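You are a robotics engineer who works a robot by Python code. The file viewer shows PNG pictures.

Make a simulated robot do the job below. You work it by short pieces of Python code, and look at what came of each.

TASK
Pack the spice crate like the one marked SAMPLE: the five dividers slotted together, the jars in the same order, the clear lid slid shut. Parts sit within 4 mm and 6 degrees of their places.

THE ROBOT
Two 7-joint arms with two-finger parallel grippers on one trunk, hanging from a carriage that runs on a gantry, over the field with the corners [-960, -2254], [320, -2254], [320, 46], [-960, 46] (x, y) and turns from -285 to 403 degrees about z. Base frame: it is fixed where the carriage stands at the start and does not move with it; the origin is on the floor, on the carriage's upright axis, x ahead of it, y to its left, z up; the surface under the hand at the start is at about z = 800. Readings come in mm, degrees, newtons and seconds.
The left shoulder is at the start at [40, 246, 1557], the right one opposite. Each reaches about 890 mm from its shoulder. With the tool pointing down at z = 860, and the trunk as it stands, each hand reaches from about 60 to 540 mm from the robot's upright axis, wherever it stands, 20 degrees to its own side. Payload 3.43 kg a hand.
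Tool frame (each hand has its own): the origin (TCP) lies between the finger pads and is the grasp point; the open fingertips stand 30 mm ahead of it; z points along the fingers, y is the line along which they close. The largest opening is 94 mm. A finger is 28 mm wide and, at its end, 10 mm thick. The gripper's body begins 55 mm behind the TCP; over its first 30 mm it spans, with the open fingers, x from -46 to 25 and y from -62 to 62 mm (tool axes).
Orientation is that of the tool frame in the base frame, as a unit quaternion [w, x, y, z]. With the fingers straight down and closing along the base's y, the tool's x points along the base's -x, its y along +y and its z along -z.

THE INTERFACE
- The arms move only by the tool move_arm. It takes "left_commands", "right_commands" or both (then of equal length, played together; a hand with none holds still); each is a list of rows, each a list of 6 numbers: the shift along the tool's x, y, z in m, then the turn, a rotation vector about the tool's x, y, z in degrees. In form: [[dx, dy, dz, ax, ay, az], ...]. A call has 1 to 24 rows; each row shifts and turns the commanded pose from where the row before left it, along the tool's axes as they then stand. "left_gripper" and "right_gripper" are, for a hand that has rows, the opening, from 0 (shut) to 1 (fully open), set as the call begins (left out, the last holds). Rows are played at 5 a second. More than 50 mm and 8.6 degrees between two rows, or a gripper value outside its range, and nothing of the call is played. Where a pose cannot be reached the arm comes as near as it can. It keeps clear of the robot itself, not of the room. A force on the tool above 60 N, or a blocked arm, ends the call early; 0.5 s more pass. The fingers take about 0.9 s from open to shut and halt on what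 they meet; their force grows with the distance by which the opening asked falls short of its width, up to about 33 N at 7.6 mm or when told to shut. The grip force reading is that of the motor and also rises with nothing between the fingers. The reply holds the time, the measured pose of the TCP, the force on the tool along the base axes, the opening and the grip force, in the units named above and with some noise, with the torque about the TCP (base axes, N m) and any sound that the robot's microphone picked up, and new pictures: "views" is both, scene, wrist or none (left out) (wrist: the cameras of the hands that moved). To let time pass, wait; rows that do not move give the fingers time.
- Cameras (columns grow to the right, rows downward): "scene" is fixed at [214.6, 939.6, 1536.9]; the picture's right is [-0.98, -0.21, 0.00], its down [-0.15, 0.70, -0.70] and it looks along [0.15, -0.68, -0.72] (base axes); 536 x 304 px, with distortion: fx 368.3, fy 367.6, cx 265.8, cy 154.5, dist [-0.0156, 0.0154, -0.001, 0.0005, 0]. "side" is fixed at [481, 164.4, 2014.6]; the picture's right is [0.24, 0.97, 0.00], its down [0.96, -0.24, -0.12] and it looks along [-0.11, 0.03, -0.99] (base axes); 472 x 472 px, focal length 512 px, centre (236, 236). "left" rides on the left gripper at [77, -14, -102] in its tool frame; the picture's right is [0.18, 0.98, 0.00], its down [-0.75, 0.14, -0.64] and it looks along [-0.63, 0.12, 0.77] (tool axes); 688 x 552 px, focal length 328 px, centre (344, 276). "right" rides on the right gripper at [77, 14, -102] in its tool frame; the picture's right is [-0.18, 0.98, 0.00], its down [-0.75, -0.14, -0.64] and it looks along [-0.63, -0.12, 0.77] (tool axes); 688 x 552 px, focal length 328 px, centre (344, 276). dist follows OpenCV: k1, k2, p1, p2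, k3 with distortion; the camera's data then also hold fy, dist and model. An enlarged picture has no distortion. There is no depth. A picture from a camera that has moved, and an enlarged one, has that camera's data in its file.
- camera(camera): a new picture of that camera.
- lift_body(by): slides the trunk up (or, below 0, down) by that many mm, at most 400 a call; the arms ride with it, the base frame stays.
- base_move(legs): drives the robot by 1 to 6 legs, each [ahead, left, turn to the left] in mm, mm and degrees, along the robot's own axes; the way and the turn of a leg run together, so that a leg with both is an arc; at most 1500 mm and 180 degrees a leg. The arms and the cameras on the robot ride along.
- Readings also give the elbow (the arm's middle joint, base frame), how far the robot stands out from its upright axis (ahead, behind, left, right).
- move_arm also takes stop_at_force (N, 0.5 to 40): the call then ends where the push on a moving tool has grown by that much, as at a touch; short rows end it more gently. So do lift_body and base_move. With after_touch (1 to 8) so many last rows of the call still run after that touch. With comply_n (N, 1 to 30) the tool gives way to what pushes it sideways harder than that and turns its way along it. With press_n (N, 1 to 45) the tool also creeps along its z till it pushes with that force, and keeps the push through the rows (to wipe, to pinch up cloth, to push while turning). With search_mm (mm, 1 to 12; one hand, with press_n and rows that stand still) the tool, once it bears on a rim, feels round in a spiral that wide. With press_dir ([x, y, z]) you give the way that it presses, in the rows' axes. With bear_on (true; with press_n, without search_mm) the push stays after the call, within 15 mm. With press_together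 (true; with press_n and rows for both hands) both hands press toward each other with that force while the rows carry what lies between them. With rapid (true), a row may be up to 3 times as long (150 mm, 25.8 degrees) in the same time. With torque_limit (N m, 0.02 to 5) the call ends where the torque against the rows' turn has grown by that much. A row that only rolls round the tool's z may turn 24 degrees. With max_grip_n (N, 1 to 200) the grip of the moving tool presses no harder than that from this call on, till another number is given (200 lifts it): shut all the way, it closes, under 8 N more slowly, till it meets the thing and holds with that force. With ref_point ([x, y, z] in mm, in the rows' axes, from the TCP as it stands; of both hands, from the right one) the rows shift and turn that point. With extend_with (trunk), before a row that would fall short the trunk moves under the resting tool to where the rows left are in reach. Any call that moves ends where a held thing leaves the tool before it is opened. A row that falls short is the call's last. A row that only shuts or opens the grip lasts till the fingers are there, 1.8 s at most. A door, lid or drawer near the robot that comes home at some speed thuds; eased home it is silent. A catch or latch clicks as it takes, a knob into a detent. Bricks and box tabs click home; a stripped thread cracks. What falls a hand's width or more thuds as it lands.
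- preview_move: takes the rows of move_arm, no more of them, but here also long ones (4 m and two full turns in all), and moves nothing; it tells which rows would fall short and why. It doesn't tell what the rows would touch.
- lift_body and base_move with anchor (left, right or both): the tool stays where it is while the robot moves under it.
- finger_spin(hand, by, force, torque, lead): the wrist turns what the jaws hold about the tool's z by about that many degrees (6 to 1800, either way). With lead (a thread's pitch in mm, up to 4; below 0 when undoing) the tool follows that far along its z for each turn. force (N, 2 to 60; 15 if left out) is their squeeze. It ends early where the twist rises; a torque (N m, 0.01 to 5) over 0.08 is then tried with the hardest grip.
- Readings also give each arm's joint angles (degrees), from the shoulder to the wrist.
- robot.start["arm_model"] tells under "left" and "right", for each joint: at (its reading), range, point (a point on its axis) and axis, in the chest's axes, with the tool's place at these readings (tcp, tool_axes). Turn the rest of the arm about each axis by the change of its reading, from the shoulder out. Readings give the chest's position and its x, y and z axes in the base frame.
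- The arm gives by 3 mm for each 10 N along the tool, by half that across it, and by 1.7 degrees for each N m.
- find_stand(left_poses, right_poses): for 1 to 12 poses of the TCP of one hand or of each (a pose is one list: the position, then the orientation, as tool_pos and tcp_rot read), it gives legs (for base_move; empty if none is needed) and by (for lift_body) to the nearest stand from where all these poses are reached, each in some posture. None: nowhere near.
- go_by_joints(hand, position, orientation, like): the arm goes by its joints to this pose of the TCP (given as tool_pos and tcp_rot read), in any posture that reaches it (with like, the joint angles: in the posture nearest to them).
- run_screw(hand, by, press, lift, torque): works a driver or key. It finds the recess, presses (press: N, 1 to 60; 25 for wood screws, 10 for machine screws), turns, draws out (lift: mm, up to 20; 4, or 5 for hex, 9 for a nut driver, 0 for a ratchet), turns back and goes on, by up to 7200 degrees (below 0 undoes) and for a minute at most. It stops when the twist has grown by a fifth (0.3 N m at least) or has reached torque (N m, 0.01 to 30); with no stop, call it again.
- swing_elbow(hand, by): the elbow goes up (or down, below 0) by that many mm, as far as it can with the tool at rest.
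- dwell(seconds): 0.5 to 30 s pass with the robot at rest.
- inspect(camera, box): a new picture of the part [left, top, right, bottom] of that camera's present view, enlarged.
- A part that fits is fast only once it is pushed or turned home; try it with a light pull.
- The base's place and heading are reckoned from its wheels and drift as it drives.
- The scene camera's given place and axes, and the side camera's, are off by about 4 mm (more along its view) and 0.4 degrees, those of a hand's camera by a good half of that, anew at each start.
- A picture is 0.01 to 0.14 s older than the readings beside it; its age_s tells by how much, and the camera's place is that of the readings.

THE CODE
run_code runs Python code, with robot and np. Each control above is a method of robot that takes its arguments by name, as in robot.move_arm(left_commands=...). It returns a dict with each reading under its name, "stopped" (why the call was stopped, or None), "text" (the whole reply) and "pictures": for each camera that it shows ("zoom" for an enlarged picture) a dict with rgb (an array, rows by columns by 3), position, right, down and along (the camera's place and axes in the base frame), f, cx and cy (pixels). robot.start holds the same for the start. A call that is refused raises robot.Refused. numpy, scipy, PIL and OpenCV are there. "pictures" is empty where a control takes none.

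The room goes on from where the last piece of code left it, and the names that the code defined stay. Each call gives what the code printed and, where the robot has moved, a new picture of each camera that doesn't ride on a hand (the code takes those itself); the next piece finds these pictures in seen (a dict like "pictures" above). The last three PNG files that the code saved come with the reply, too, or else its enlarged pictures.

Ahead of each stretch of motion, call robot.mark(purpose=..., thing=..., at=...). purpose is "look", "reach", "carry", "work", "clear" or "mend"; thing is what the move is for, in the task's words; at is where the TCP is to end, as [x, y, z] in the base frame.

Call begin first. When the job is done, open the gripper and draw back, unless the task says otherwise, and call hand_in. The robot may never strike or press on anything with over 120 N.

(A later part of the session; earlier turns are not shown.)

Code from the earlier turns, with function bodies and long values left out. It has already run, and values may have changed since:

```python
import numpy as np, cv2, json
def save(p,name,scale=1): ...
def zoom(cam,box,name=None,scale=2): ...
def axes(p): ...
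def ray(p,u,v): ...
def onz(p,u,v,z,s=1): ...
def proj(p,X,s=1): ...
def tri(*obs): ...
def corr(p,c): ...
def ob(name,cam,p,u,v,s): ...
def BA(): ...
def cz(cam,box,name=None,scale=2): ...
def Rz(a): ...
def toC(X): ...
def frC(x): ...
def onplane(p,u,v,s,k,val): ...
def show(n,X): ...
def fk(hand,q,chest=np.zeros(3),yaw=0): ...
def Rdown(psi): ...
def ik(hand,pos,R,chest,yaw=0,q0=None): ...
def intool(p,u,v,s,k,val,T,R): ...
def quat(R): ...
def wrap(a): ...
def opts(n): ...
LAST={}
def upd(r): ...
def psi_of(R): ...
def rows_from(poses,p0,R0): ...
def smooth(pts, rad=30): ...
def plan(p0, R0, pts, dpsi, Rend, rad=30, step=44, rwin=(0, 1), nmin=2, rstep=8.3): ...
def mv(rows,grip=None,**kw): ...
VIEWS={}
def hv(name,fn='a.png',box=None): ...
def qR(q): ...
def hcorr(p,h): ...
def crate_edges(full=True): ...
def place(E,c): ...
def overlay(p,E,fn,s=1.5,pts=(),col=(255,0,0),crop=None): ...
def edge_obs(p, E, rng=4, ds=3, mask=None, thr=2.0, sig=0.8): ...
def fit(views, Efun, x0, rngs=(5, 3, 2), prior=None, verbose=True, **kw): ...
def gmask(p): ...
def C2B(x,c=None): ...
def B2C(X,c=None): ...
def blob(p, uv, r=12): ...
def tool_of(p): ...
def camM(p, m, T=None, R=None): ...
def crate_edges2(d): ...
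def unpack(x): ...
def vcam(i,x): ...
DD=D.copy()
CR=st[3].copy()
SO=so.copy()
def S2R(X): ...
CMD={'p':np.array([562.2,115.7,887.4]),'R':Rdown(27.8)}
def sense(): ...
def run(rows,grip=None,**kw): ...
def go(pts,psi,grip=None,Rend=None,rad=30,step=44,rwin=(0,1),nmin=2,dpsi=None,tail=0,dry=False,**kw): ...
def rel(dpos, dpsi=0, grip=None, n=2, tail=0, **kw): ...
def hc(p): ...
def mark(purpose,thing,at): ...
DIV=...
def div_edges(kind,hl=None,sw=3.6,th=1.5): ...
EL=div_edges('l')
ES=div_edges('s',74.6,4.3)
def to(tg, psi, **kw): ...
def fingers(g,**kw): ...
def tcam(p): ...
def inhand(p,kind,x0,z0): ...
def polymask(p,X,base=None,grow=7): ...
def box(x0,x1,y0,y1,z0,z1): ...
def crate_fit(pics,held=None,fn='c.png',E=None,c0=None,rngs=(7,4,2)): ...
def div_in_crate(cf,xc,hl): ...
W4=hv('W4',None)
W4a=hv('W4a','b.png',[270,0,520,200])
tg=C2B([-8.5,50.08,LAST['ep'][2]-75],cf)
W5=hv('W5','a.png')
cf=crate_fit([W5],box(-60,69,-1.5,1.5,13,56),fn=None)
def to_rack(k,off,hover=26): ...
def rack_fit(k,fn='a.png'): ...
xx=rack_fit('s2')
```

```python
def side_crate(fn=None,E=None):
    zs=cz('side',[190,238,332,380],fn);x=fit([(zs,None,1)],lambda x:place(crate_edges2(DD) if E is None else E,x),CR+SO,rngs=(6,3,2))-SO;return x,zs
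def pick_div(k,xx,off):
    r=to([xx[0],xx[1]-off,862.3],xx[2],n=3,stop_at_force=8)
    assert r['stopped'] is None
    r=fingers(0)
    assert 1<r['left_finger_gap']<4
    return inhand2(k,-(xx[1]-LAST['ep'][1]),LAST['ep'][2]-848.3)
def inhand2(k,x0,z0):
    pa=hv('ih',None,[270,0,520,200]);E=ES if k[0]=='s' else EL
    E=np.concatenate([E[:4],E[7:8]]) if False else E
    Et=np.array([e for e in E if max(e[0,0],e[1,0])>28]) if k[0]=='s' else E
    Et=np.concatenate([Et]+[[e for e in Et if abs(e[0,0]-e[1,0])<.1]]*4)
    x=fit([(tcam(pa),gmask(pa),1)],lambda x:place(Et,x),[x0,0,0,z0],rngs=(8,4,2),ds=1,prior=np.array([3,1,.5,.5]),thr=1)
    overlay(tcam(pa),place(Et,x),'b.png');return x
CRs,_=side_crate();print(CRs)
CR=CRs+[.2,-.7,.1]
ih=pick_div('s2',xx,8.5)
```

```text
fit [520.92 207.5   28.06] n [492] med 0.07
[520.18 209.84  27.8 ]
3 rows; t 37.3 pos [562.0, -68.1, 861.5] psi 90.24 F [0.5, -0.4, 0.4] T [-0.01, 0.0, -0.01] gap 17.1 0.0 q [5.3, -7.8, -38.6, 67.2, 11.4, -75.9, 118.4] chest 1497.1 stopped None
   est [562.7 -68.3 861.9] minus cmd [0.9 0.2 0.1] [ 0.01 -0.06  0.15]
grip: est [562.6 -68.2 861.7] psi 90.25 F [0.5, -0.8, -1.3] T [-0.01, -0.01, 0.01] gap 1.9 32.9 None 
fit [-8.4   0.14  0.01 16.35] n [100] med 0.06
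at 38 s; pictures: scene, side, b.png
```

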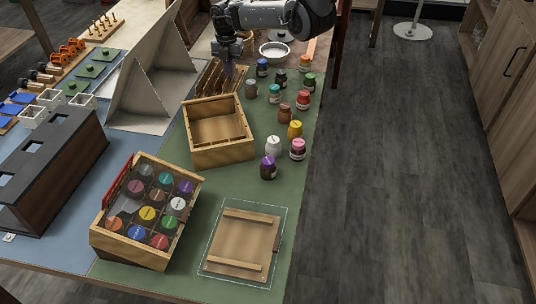

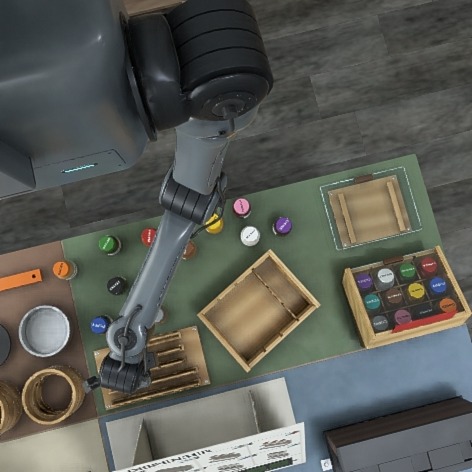

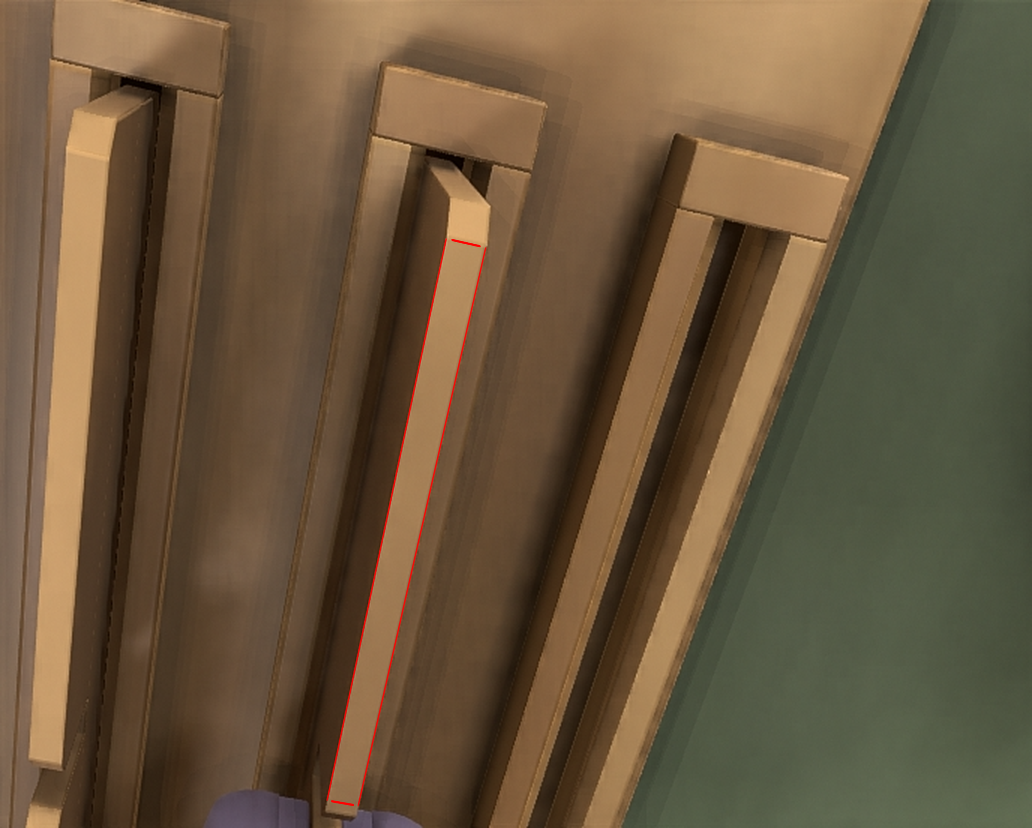

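```python
def carry_short(xc,u):
    tg=C2B([xc,u,938])+[.3,-1.0,0]
    mark('carry','short divider',C2B([xc,u,860]))
    r=go([CMD['p']+[0,0,88],np.r_[tg[:2],956],tg],CR[2],rad=[52,16],rwin=(.16,.92))
    p=hv('w','a.png');pa=hv('wa','b.png',[270,0,520,200])
    cf=crate_fit([p,pa],box(-60,69,-1.5,1.5,13,56),fn='c.png')
    print(div_in_crate(cf,xc,77),psi_of(LAST['eR'])-cf[2]);return cf
cf=carry_short(-8.5,0)
```

```text
11 rows; t 41.0 pos [514.3, 202.6, 936.0] psi 27.77 F [0.2, -0.3, -0.6] T [0.05, 0.02, 0.0] gap 1.8 33.0 q [-18.0, -1.2, 6.1, 106.6, -29.1, -88.3, 50.6] chest 1499.3 stopped None
   est [513.7 202.2 936.1] minus cmd [ 0.6 -1.9 -1.9] [-0.12 -0.03 -0.18]
fit [521.19 208.41  27.81   0.12] n [534, 77] med 0.2
[array([-78. ,  -2. , 881.2]), array([ 76. ,  -2.2, 881.1])] -0.08852162994855561
at 41 s; pictures: scene, side, a.png, b.png, c.png
```

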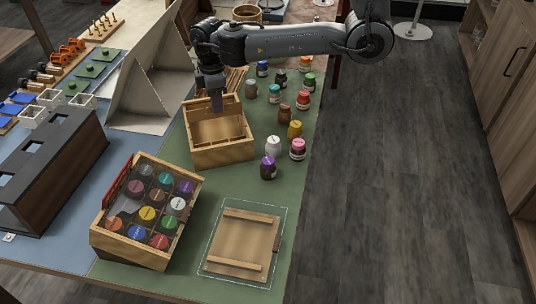

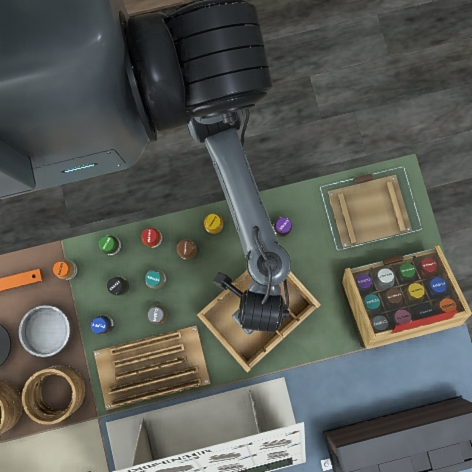

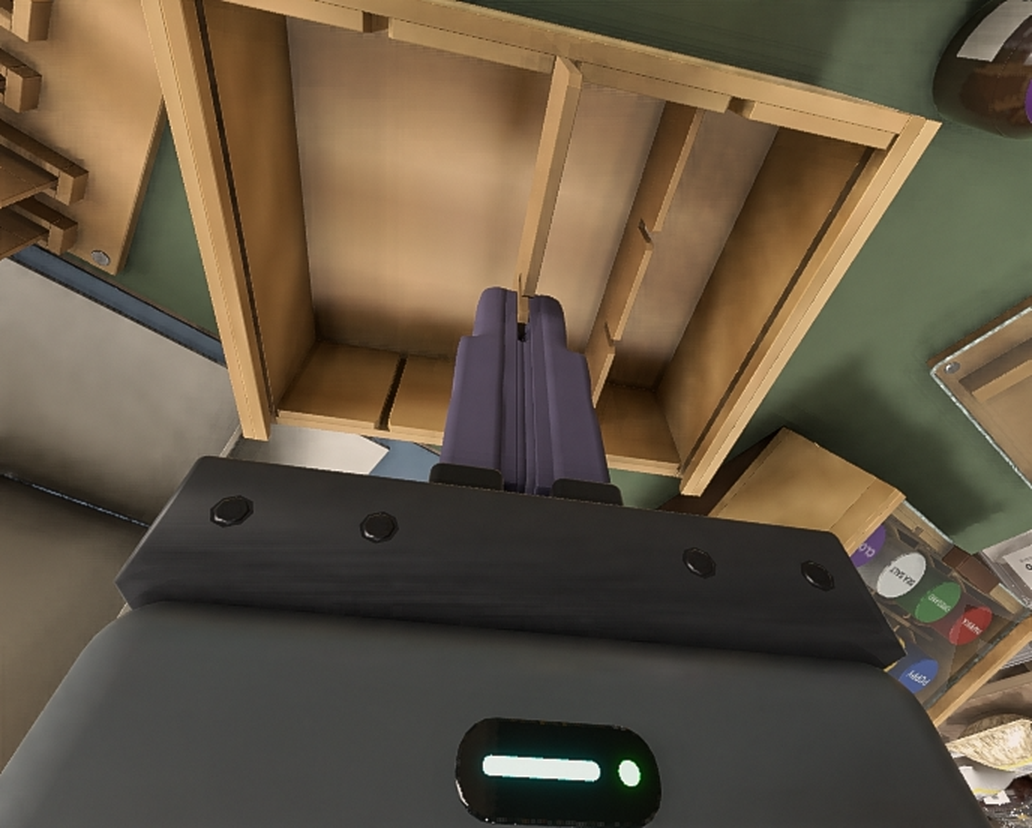

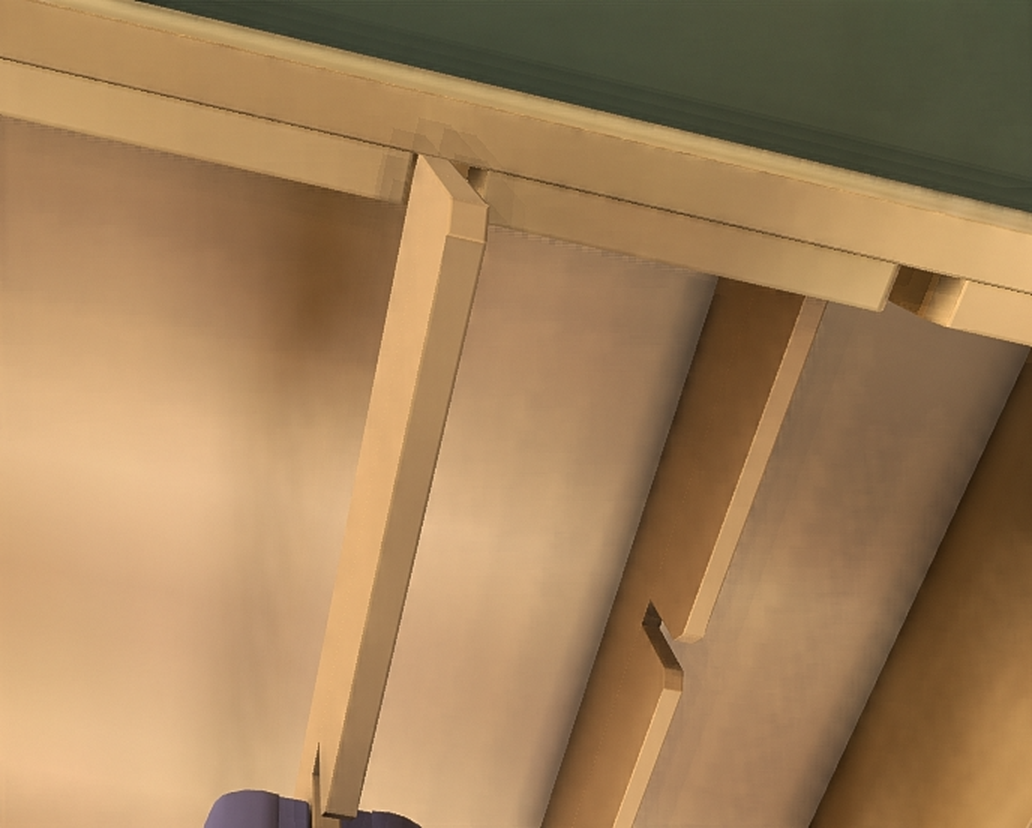

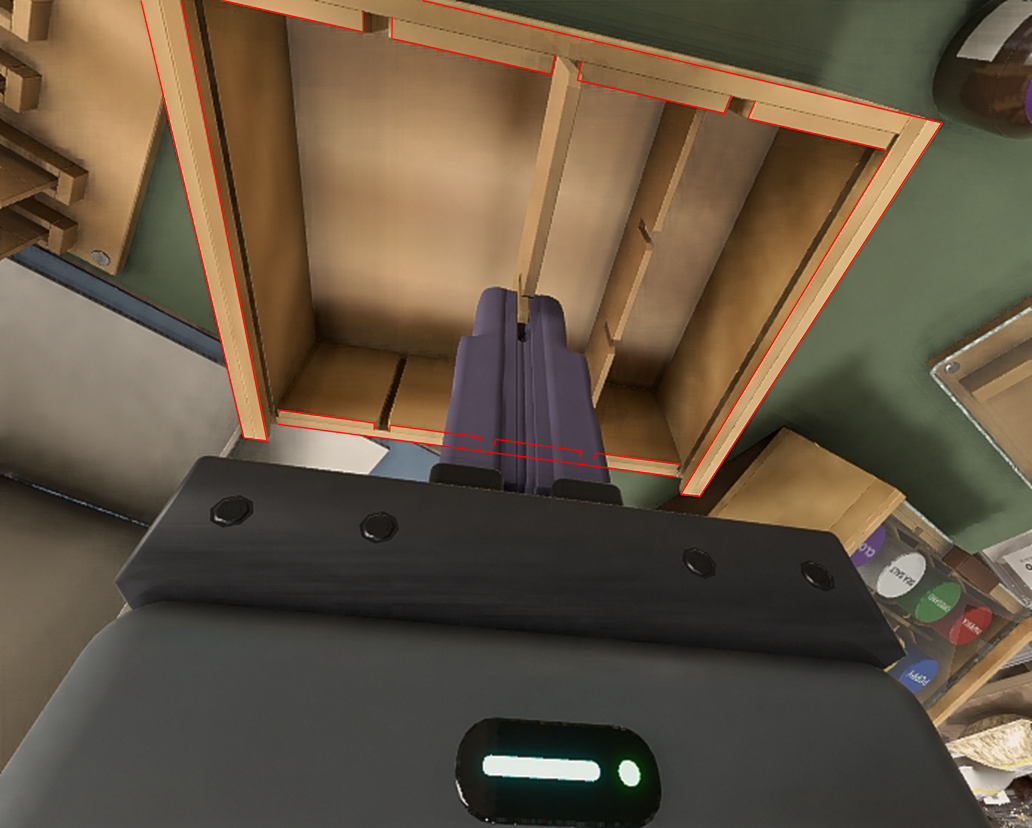

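```python
def sink(xy,psi,z_end,first=2.5,n=6,k=.5,grip=None,**kw):
    # first row: the sideways correction; the rest: straight down
    ref=LAST['ep']+k*(CMD['p']-LAST['ep']);d=np.array(xy[:2])-ref[:2]
    dp=wrap(psi-psi_of(LAST['eR']))-k*wrap(psi_of(CMD['R'])-psi_of(LAST['eR']))
    R=Rdown(psi_of(CMD['R'])+dp);z0=CMD['p'][2]-first;z1=z_end+CMD['p'][2]-ref[2]
    poses=[(np.r_[CMD['p'][:2]+d,z],R) for z in np.linspace(z0,z1,n+1)]
    print('   correction',d.round(1),round(dp,2))
    return run(rows_from(poses,CMD['p'],CMD['R']),grip,**kw)
r=sink(C2B([-8.5,0,0],cf),cf[2],857.5,stop_at_force=5)
W5=hv('W5','a.png')
cf=crate_fit([W5],box(-60,69,-1.5,1.5,13,56),fn=None)
print(div_in_crate(cf,-8.5,77),psi_of(LAST['eR'])-cf[2])
```

```text
correction [0.2 1.4] 0.01
7 rows; t 45.0 pos [512.9, 205.5, 859.7] psi 27.88 F [0.6, 0.2, 0.2] T [0.0, 0.02, 0.02] gap 1.8 33.6 q [-15.3, 6.1, -1.2, 92.1, -23.2, -75.5, 53.1] chest 1499.2 stopped stopped in row 7 (left hand): the force on the tool changed by as much as was asked; the commanded pose now lies on the row's line, as far along as the tool got
   >> stopped in row 7 (left hand): the force on the tool changed by as much as was asked; the commanded pose now lies on the row's line, as far along as the tool got
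   est [513.4 205.1 860.1] minus cmd [-0.  -0.1  1.8] [-0.13  0.03 -0.02]
fit [520.96 208.67  27.92   0.38] n [234] med 0.22
[array([-76.9,   0.3, 805.2]), array([ 77.1,   0.2, 805. ])] -0.046876634032781084
at 45 s; pictures: scene, side, a.png
```

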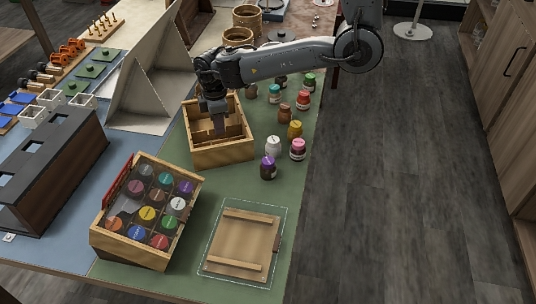

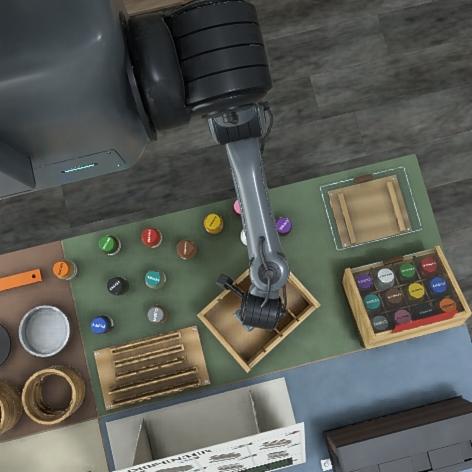

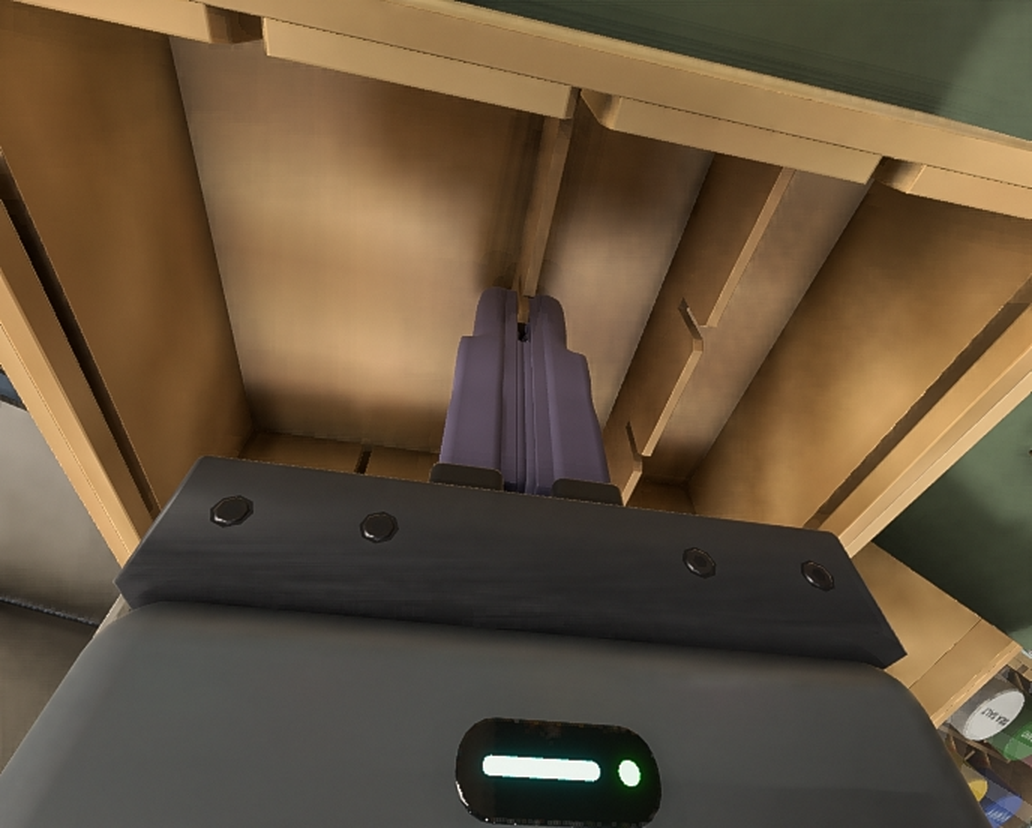

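```python
mark('clear','short divider',CMD['p']+[0,0,60])
r=fingers(17)
r=to_rack('s3',8.5)
xx=rack_fit('s3')
CRs,_=side_crate('c.png');print(CRs)
```

```text
grip: est [513.7 205.1 858.5] psi 27.87 F [1.3, 0.2, 0.5] T [-0.01, -0.02, -0.04] gap 16.8 0.1 None 
11 rows; t 48.5 pos [589.4, -66.7, 888.8] psi 90.16 F [-0.6, -0.1, 0.6] T [0.02, 0.0, -0.04] gap 16.8 0.0 q [7.5, -9.9, -36.5, 67.7, 17.3, -78.9, 110.6] chest 1499.3 stopped None
   est [589.8 -67.2 888.4] minus cmd [0.  1.3 0.1] [-0.18 -0.06  0.1 ]
fit [590.31 -59.03  89.99] n [106, 157] med 0.12
fit [521.31 207.29  28.08] n [490] med 0.07
[520.57 209.63  27.83]
at 48 s; pictures: scene, side, a.png, b.png, c.png
```

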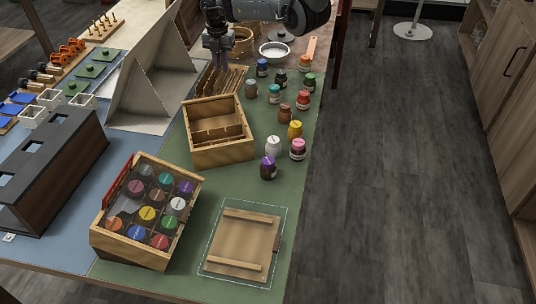

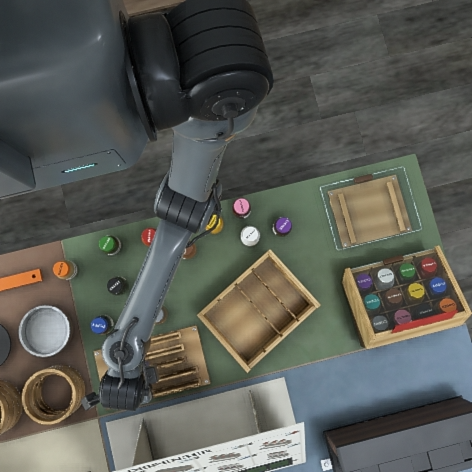

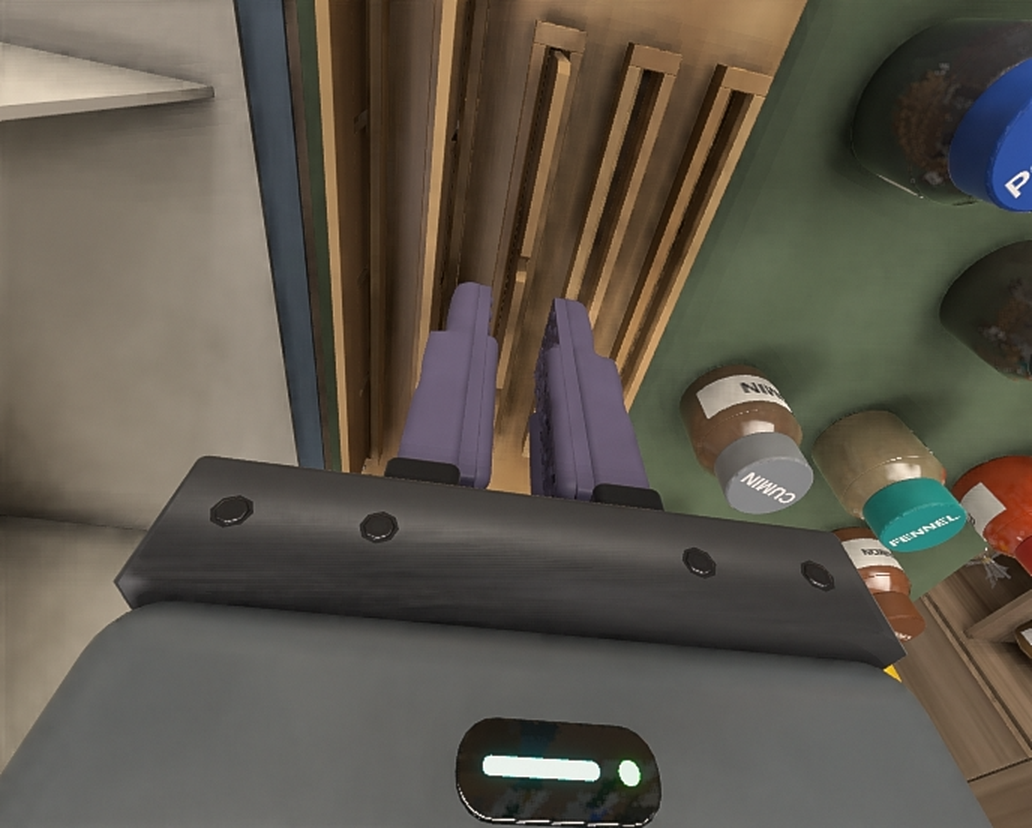

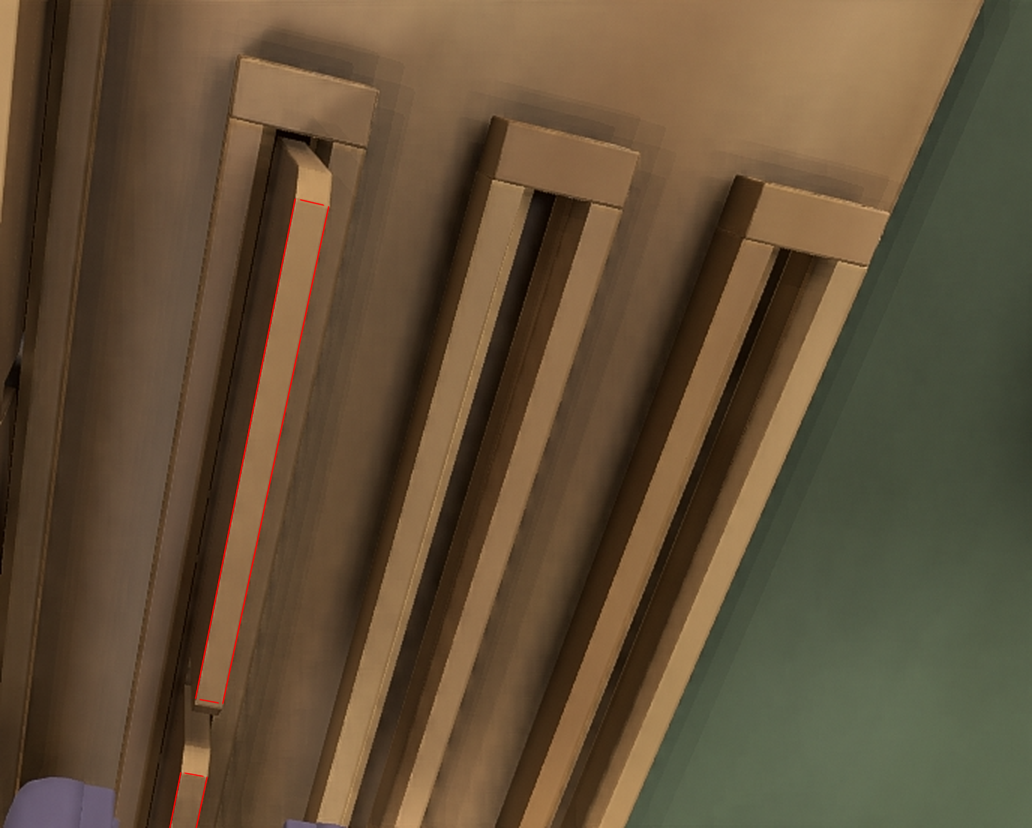

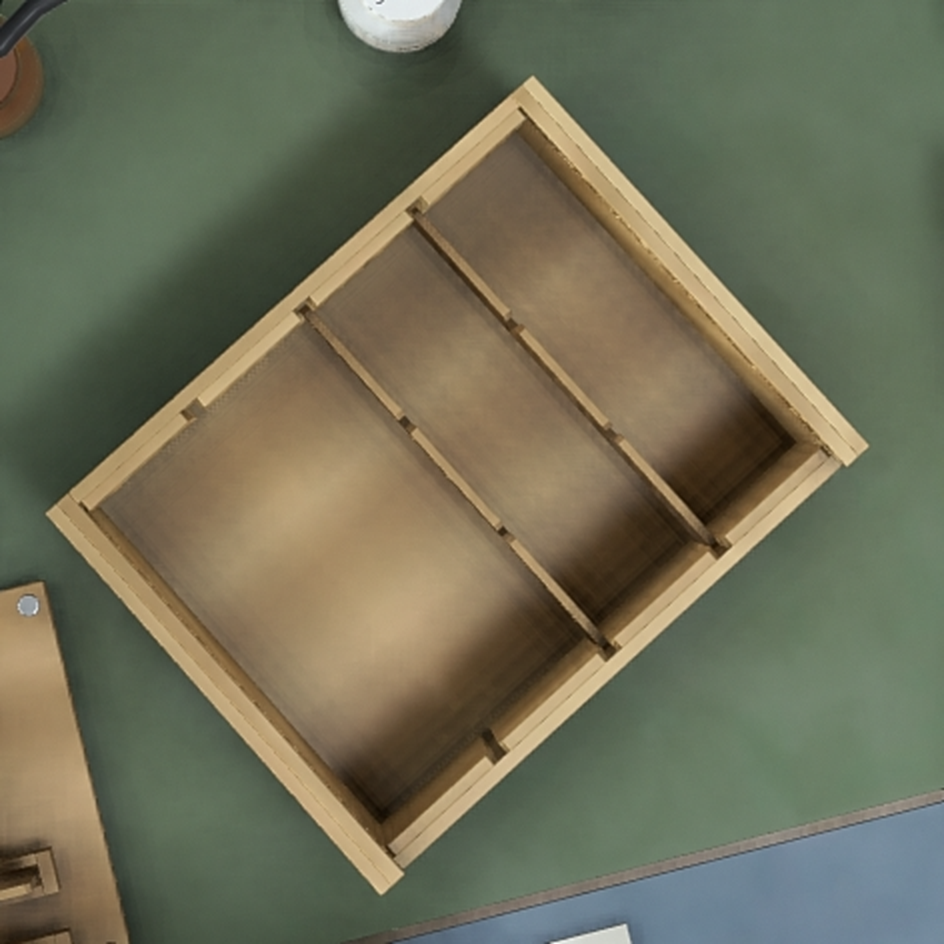

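```python
CR=CRs+[.3,-.9,.05]
ih=pick_div('s3',xx,8.5)
def carry_short(xc,u):
    tg=C2B([xc,u,938])
    mark('carry','short divider',C2B([xc,u,860]))
    r=go([CMD['p']+[0,0,88],np.r_[tg[:2],956],tg],CR[2],rad=[52,16],rwin=(.16,.92))
    p=hv('w','a.png');pa=hv('wa','b.png',[270,0,520,200])
    cf=crate_fit([p,pa],box(-60,69,-1.5,1.5,13,56),fn='c.png')
    print(div_in_crate(cf,xc,77),psi_of(LAST['eR'])-cf[2]);return cf
assert abs(ih[0]+8.5)<2
cf=carry_short(ih[0],-50.08)
```

```text
3 rows; t 50.3 pos [590.2, -68.7, 860.9] psi 90.00 F [0.1, 0.0, 0.3] T [-0.01, 0.0, 0.0] gap 16.8 0.1 q [10.0, -8.9, -36.4, 61.4, 4.2, -74.4, 123.3] chest 1499.5 stopped None
   est [590.4 -69.4 861.2] minus cmd [ 0.1 -0.8 -1. ] [-0.1  -0.11  0.07]
grip: est [590.2 -69.7 861. ] psi 89.97 F [0.9, 0.1, 0.5] T [0.02, 0.0, 0.01] gap 1.9 32.9 None 
fit [-10.64   0.18  -0.04  15.12] n [86] med 0.07
Traceback (most recent call last):
  File "code45", line 11, in <module>
    assert abs(ih[0]+8.5)<2
           ^^^^^^^^^^^^^^^^
AssertionError
at 51 s; pictures: scene, side, b.png
```

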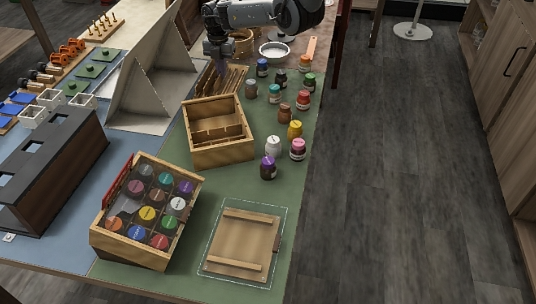

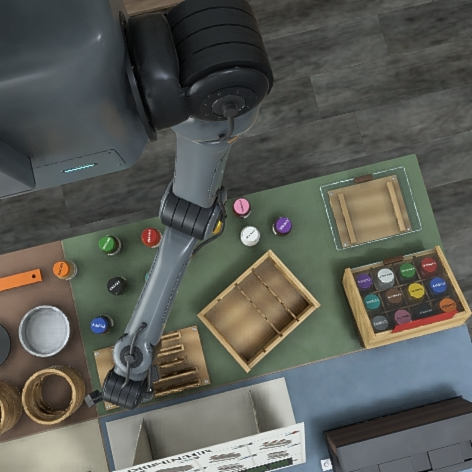

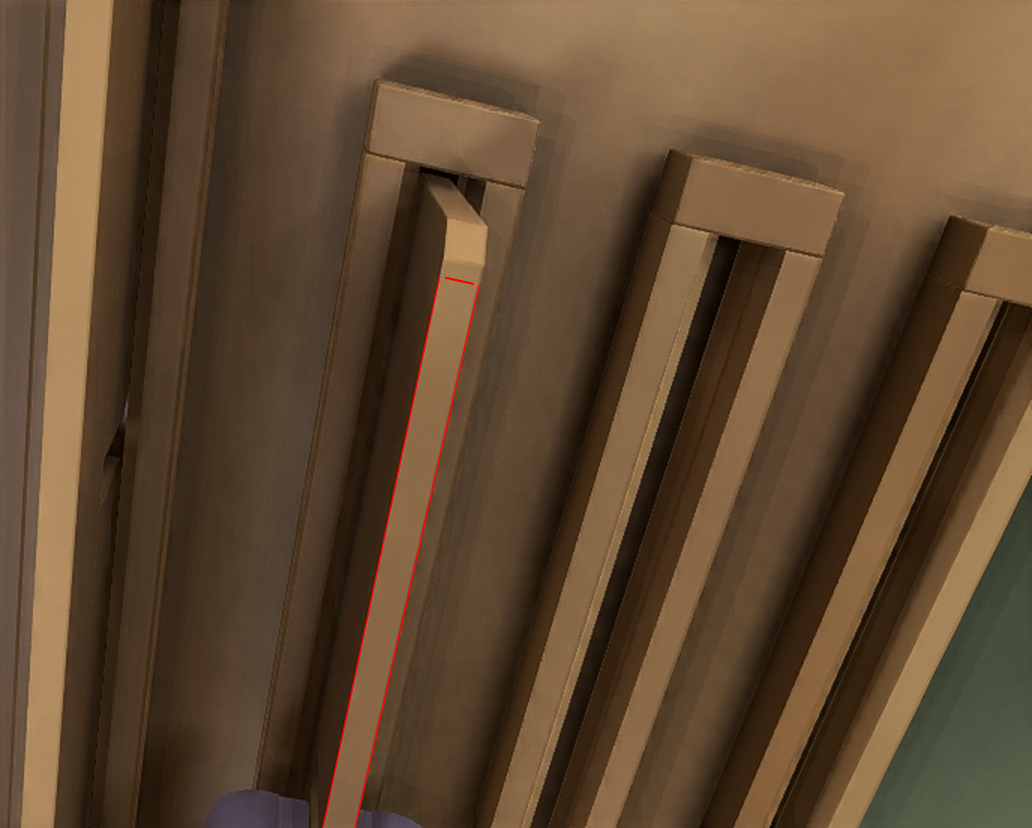

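```python
xe=onz(tcam(VIEWS['ih']),463,264,13,1.5);print(xe);xc=xe[0]-74.7
cf=carry_short(xc,-50.08)
```

```text
[65.25 -0.13 13.  ]
10 rows; t 53.8 pos [536.3, 160.4, 937.1] psi 28.02 F [-0.4, 0.4, 0.2] T [0.04, 0.02, 0.01] gap 1.8 32.7 q [-13.6, 0.7, -1.6, 103.2, -29.3, -89.4, 58.9] chest 1499.5 stopped None
   est [536.2 161.3 937.8] minus cmd [ 0.3  1.3 -0.2] [ 0.06 -0.11  0.12]
fit [521.01 208.99  27.9    0.29] n [585, 80] med 0.19
[array([-76.3, -49.4, 882.6]), array([ 77.7, -49.1, 883. ])] 0.09696193432318267
at 54 s; pictures: scene, side, a.png, b.png, c.png
```

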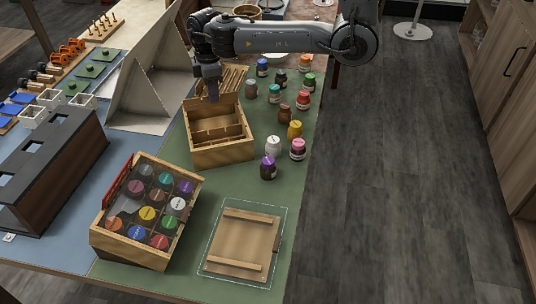

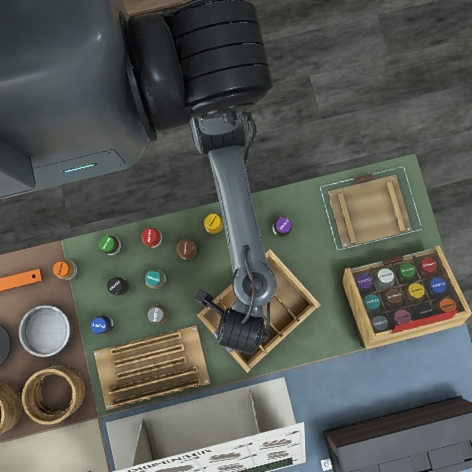

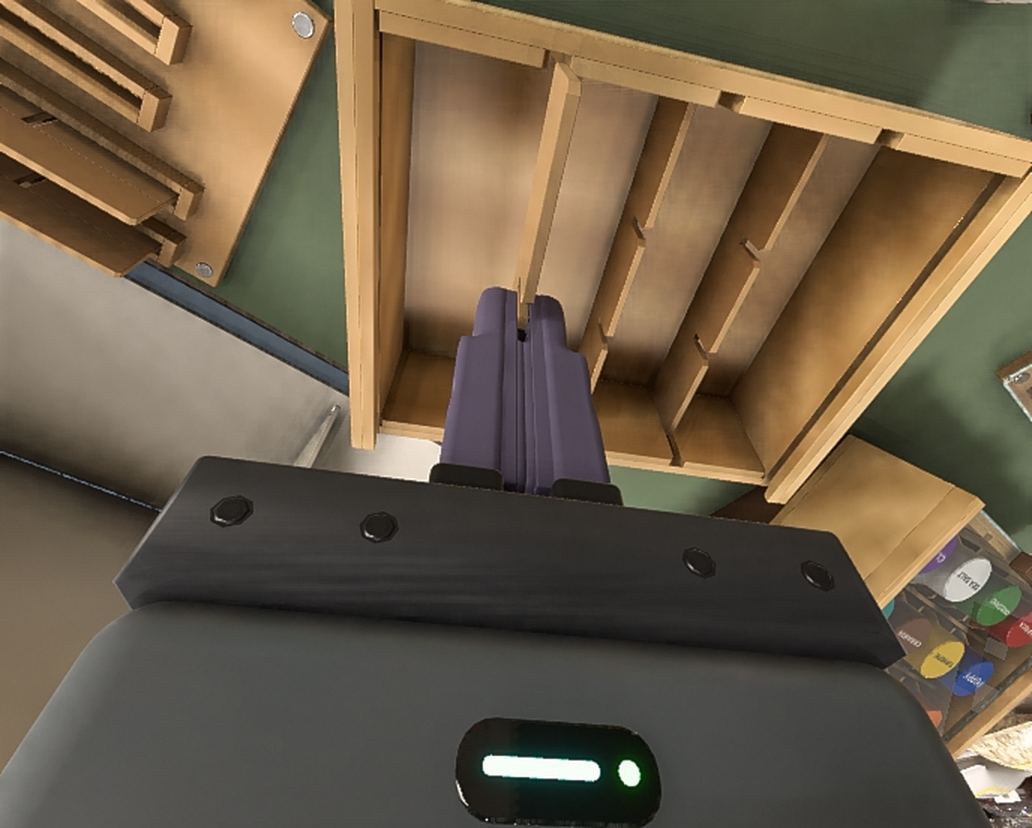

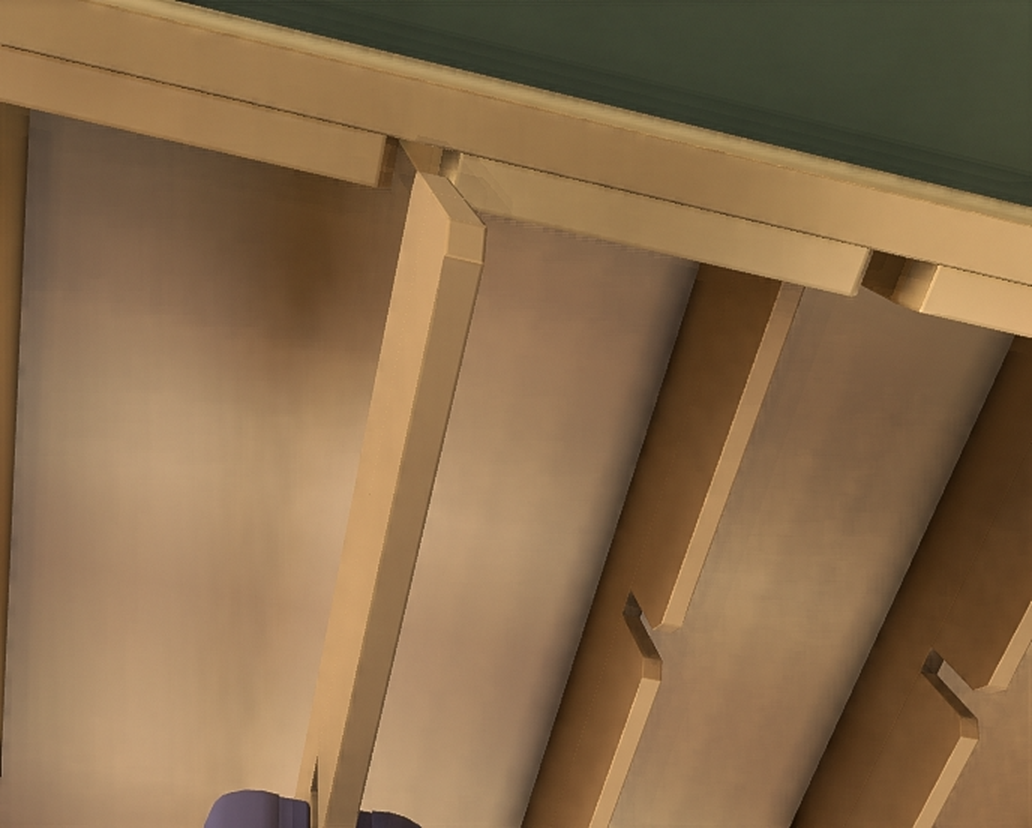

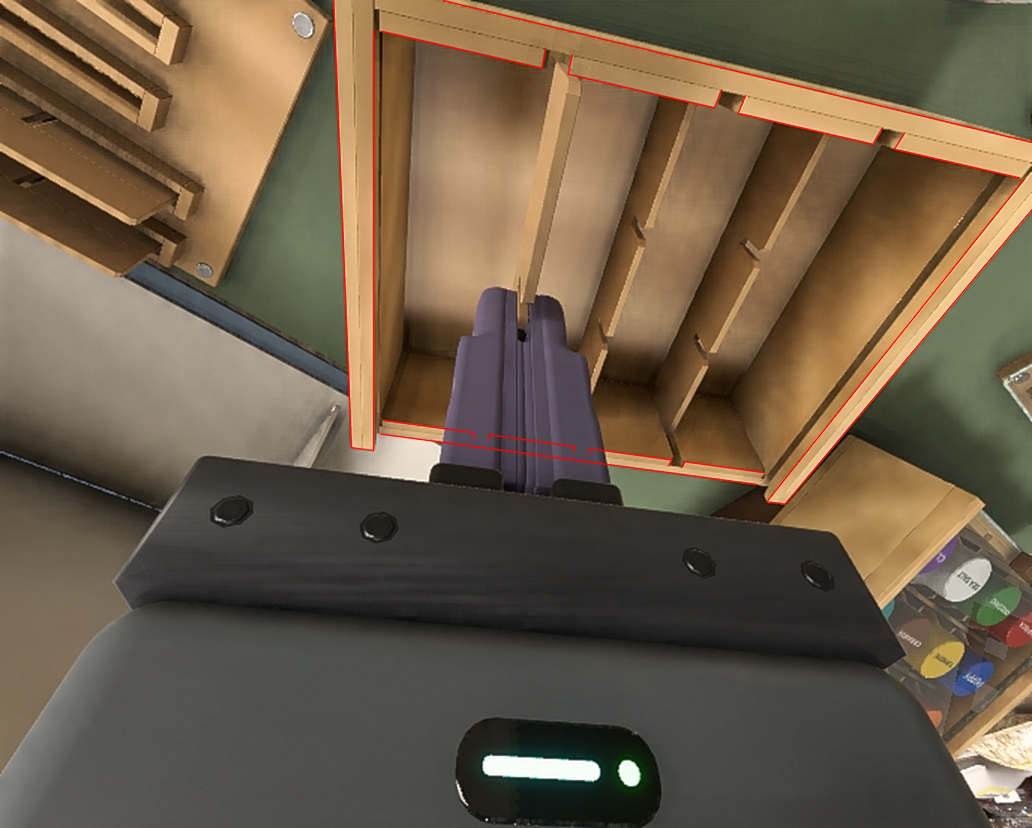

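```python
r=sink(C2B([xc,-50.08,0],cf),cf[2],858.0,stop_at_force=5)
W5=hv('W5','a.png')
cf=crate_fit([W5],box(-60,69,-1.5,1.5,13,56),fn=None)
print(div_in_crate(cf,xc,77),psi_of(LAST['eR'])-cf[2])
```

```text
correction [-0.  -0.5] -0.05
7 rows; t 57.9 pos [534.8, 160.9, 857.5] psi 28.13 F [0.0, -0.6, 0.9] T [-0.04, 0.07, 0.04] gap 1.8 33.0 q [-9.4, 8.7, -10.3, 87.9, -27.9, -75.4, 66.8] chest 1497.2 stopped stopped in row 7 (left hand): the force on the tool changed by as much as was asked; the commanded pose now lies on the row's line, as far along as the tool got
   >> stopped in row 7 (left hand): the force on the tool changed by as much as was asked; the commanded pose now lies on the row's line, as far along as the tool got
   est [535.  160.7 858.3] minus cmd [-0.9  0.9  0.2] [-0.   -0.04  0.24]
fit [520.76 209.04  28.11  -0.09] n [219] med 0.28
[array([-77.7, -49.4, 803.3]), array([ 76.3, -49.4, 803.4])] -0.012475431324851627
at 58 s; pictures: scene, side, a.png
```

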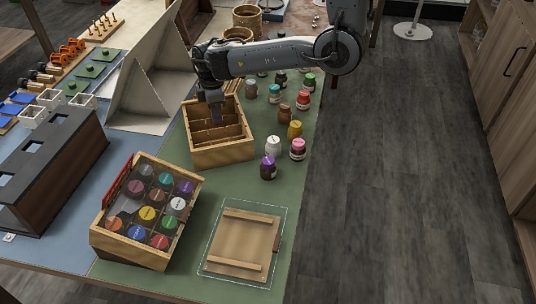

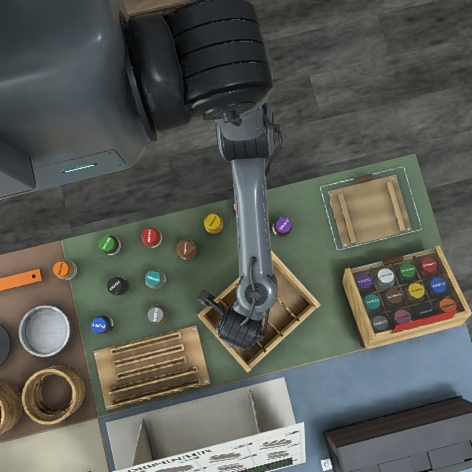

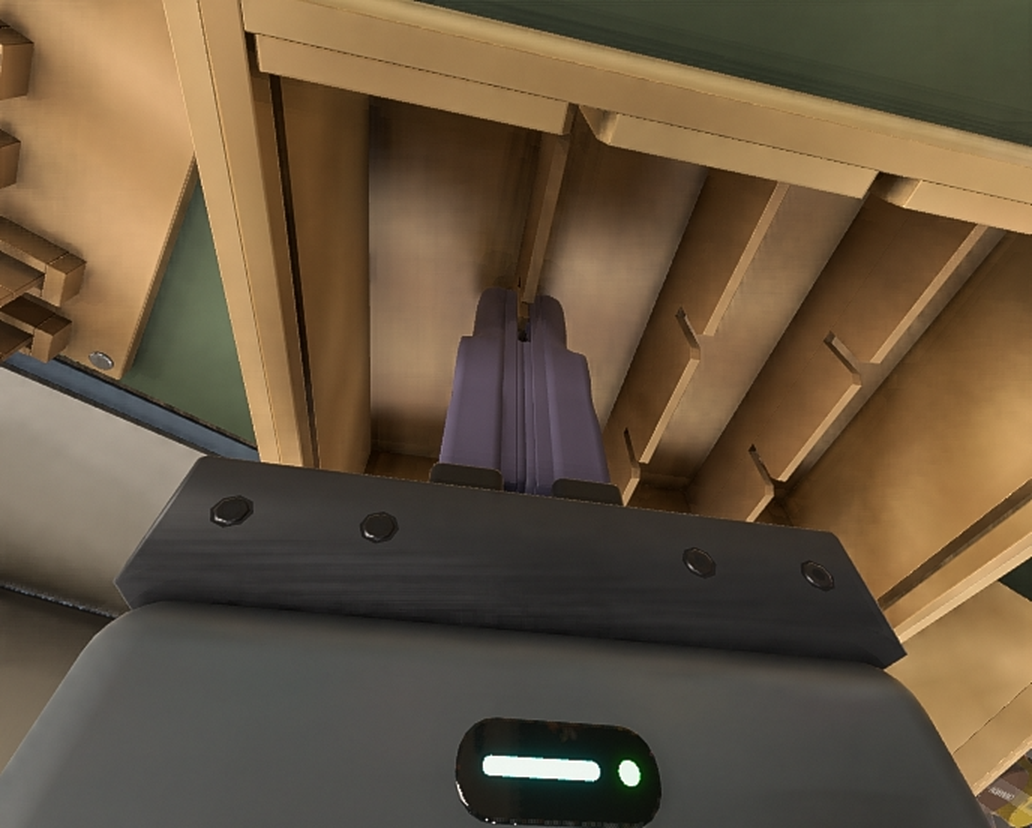

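```python
mark('clear','short divider',CMD['p']+[0,0,60])
r=fingers(17)
DIV['l1']=np.array([618.0,-59.6,848.3,90]);DIV['l2']=np.array([646.1,-59.8,848.3,90])
r=to_rack('l1',25)
xx=rack_fit('l1')
CRs,_=side_crate();print(CRs)
zw=cz('side',[70,340,190,460],'c.png')
```

```text
grip: est [535.  160.8 858.3] psi 28.10 F [-0.1, -0.4, -0.6] T [-0.01, 0.01, -0.02] gap 16.8 0.1 None 
11 rows; t 61.8 pos [618.0, -87.0, 886.7] psi 89.84 F [-0.1, 1.2, -0.8] T [-0.03, -0.01, -0.01] gap 16.8 0.0 q [16.5, -9.0, -37.4, 58.8, -12.7, -77.0, 140.3] chest 1497.0 stopped None
   est [617.9 -86.3 886.5] minus cmd [-0.1 -1.7 -1.8] [ 0.15 -0.19 -0.19]
fit [618.36 -60.73  89.96] n [126, 182] med 0.11
fit [521.48 207.77  28.25] n [491] med 0.06
[520.74 210.11  28.  ]
at 62 s; pictures: scene, side, a.png, b.png, c.png
```

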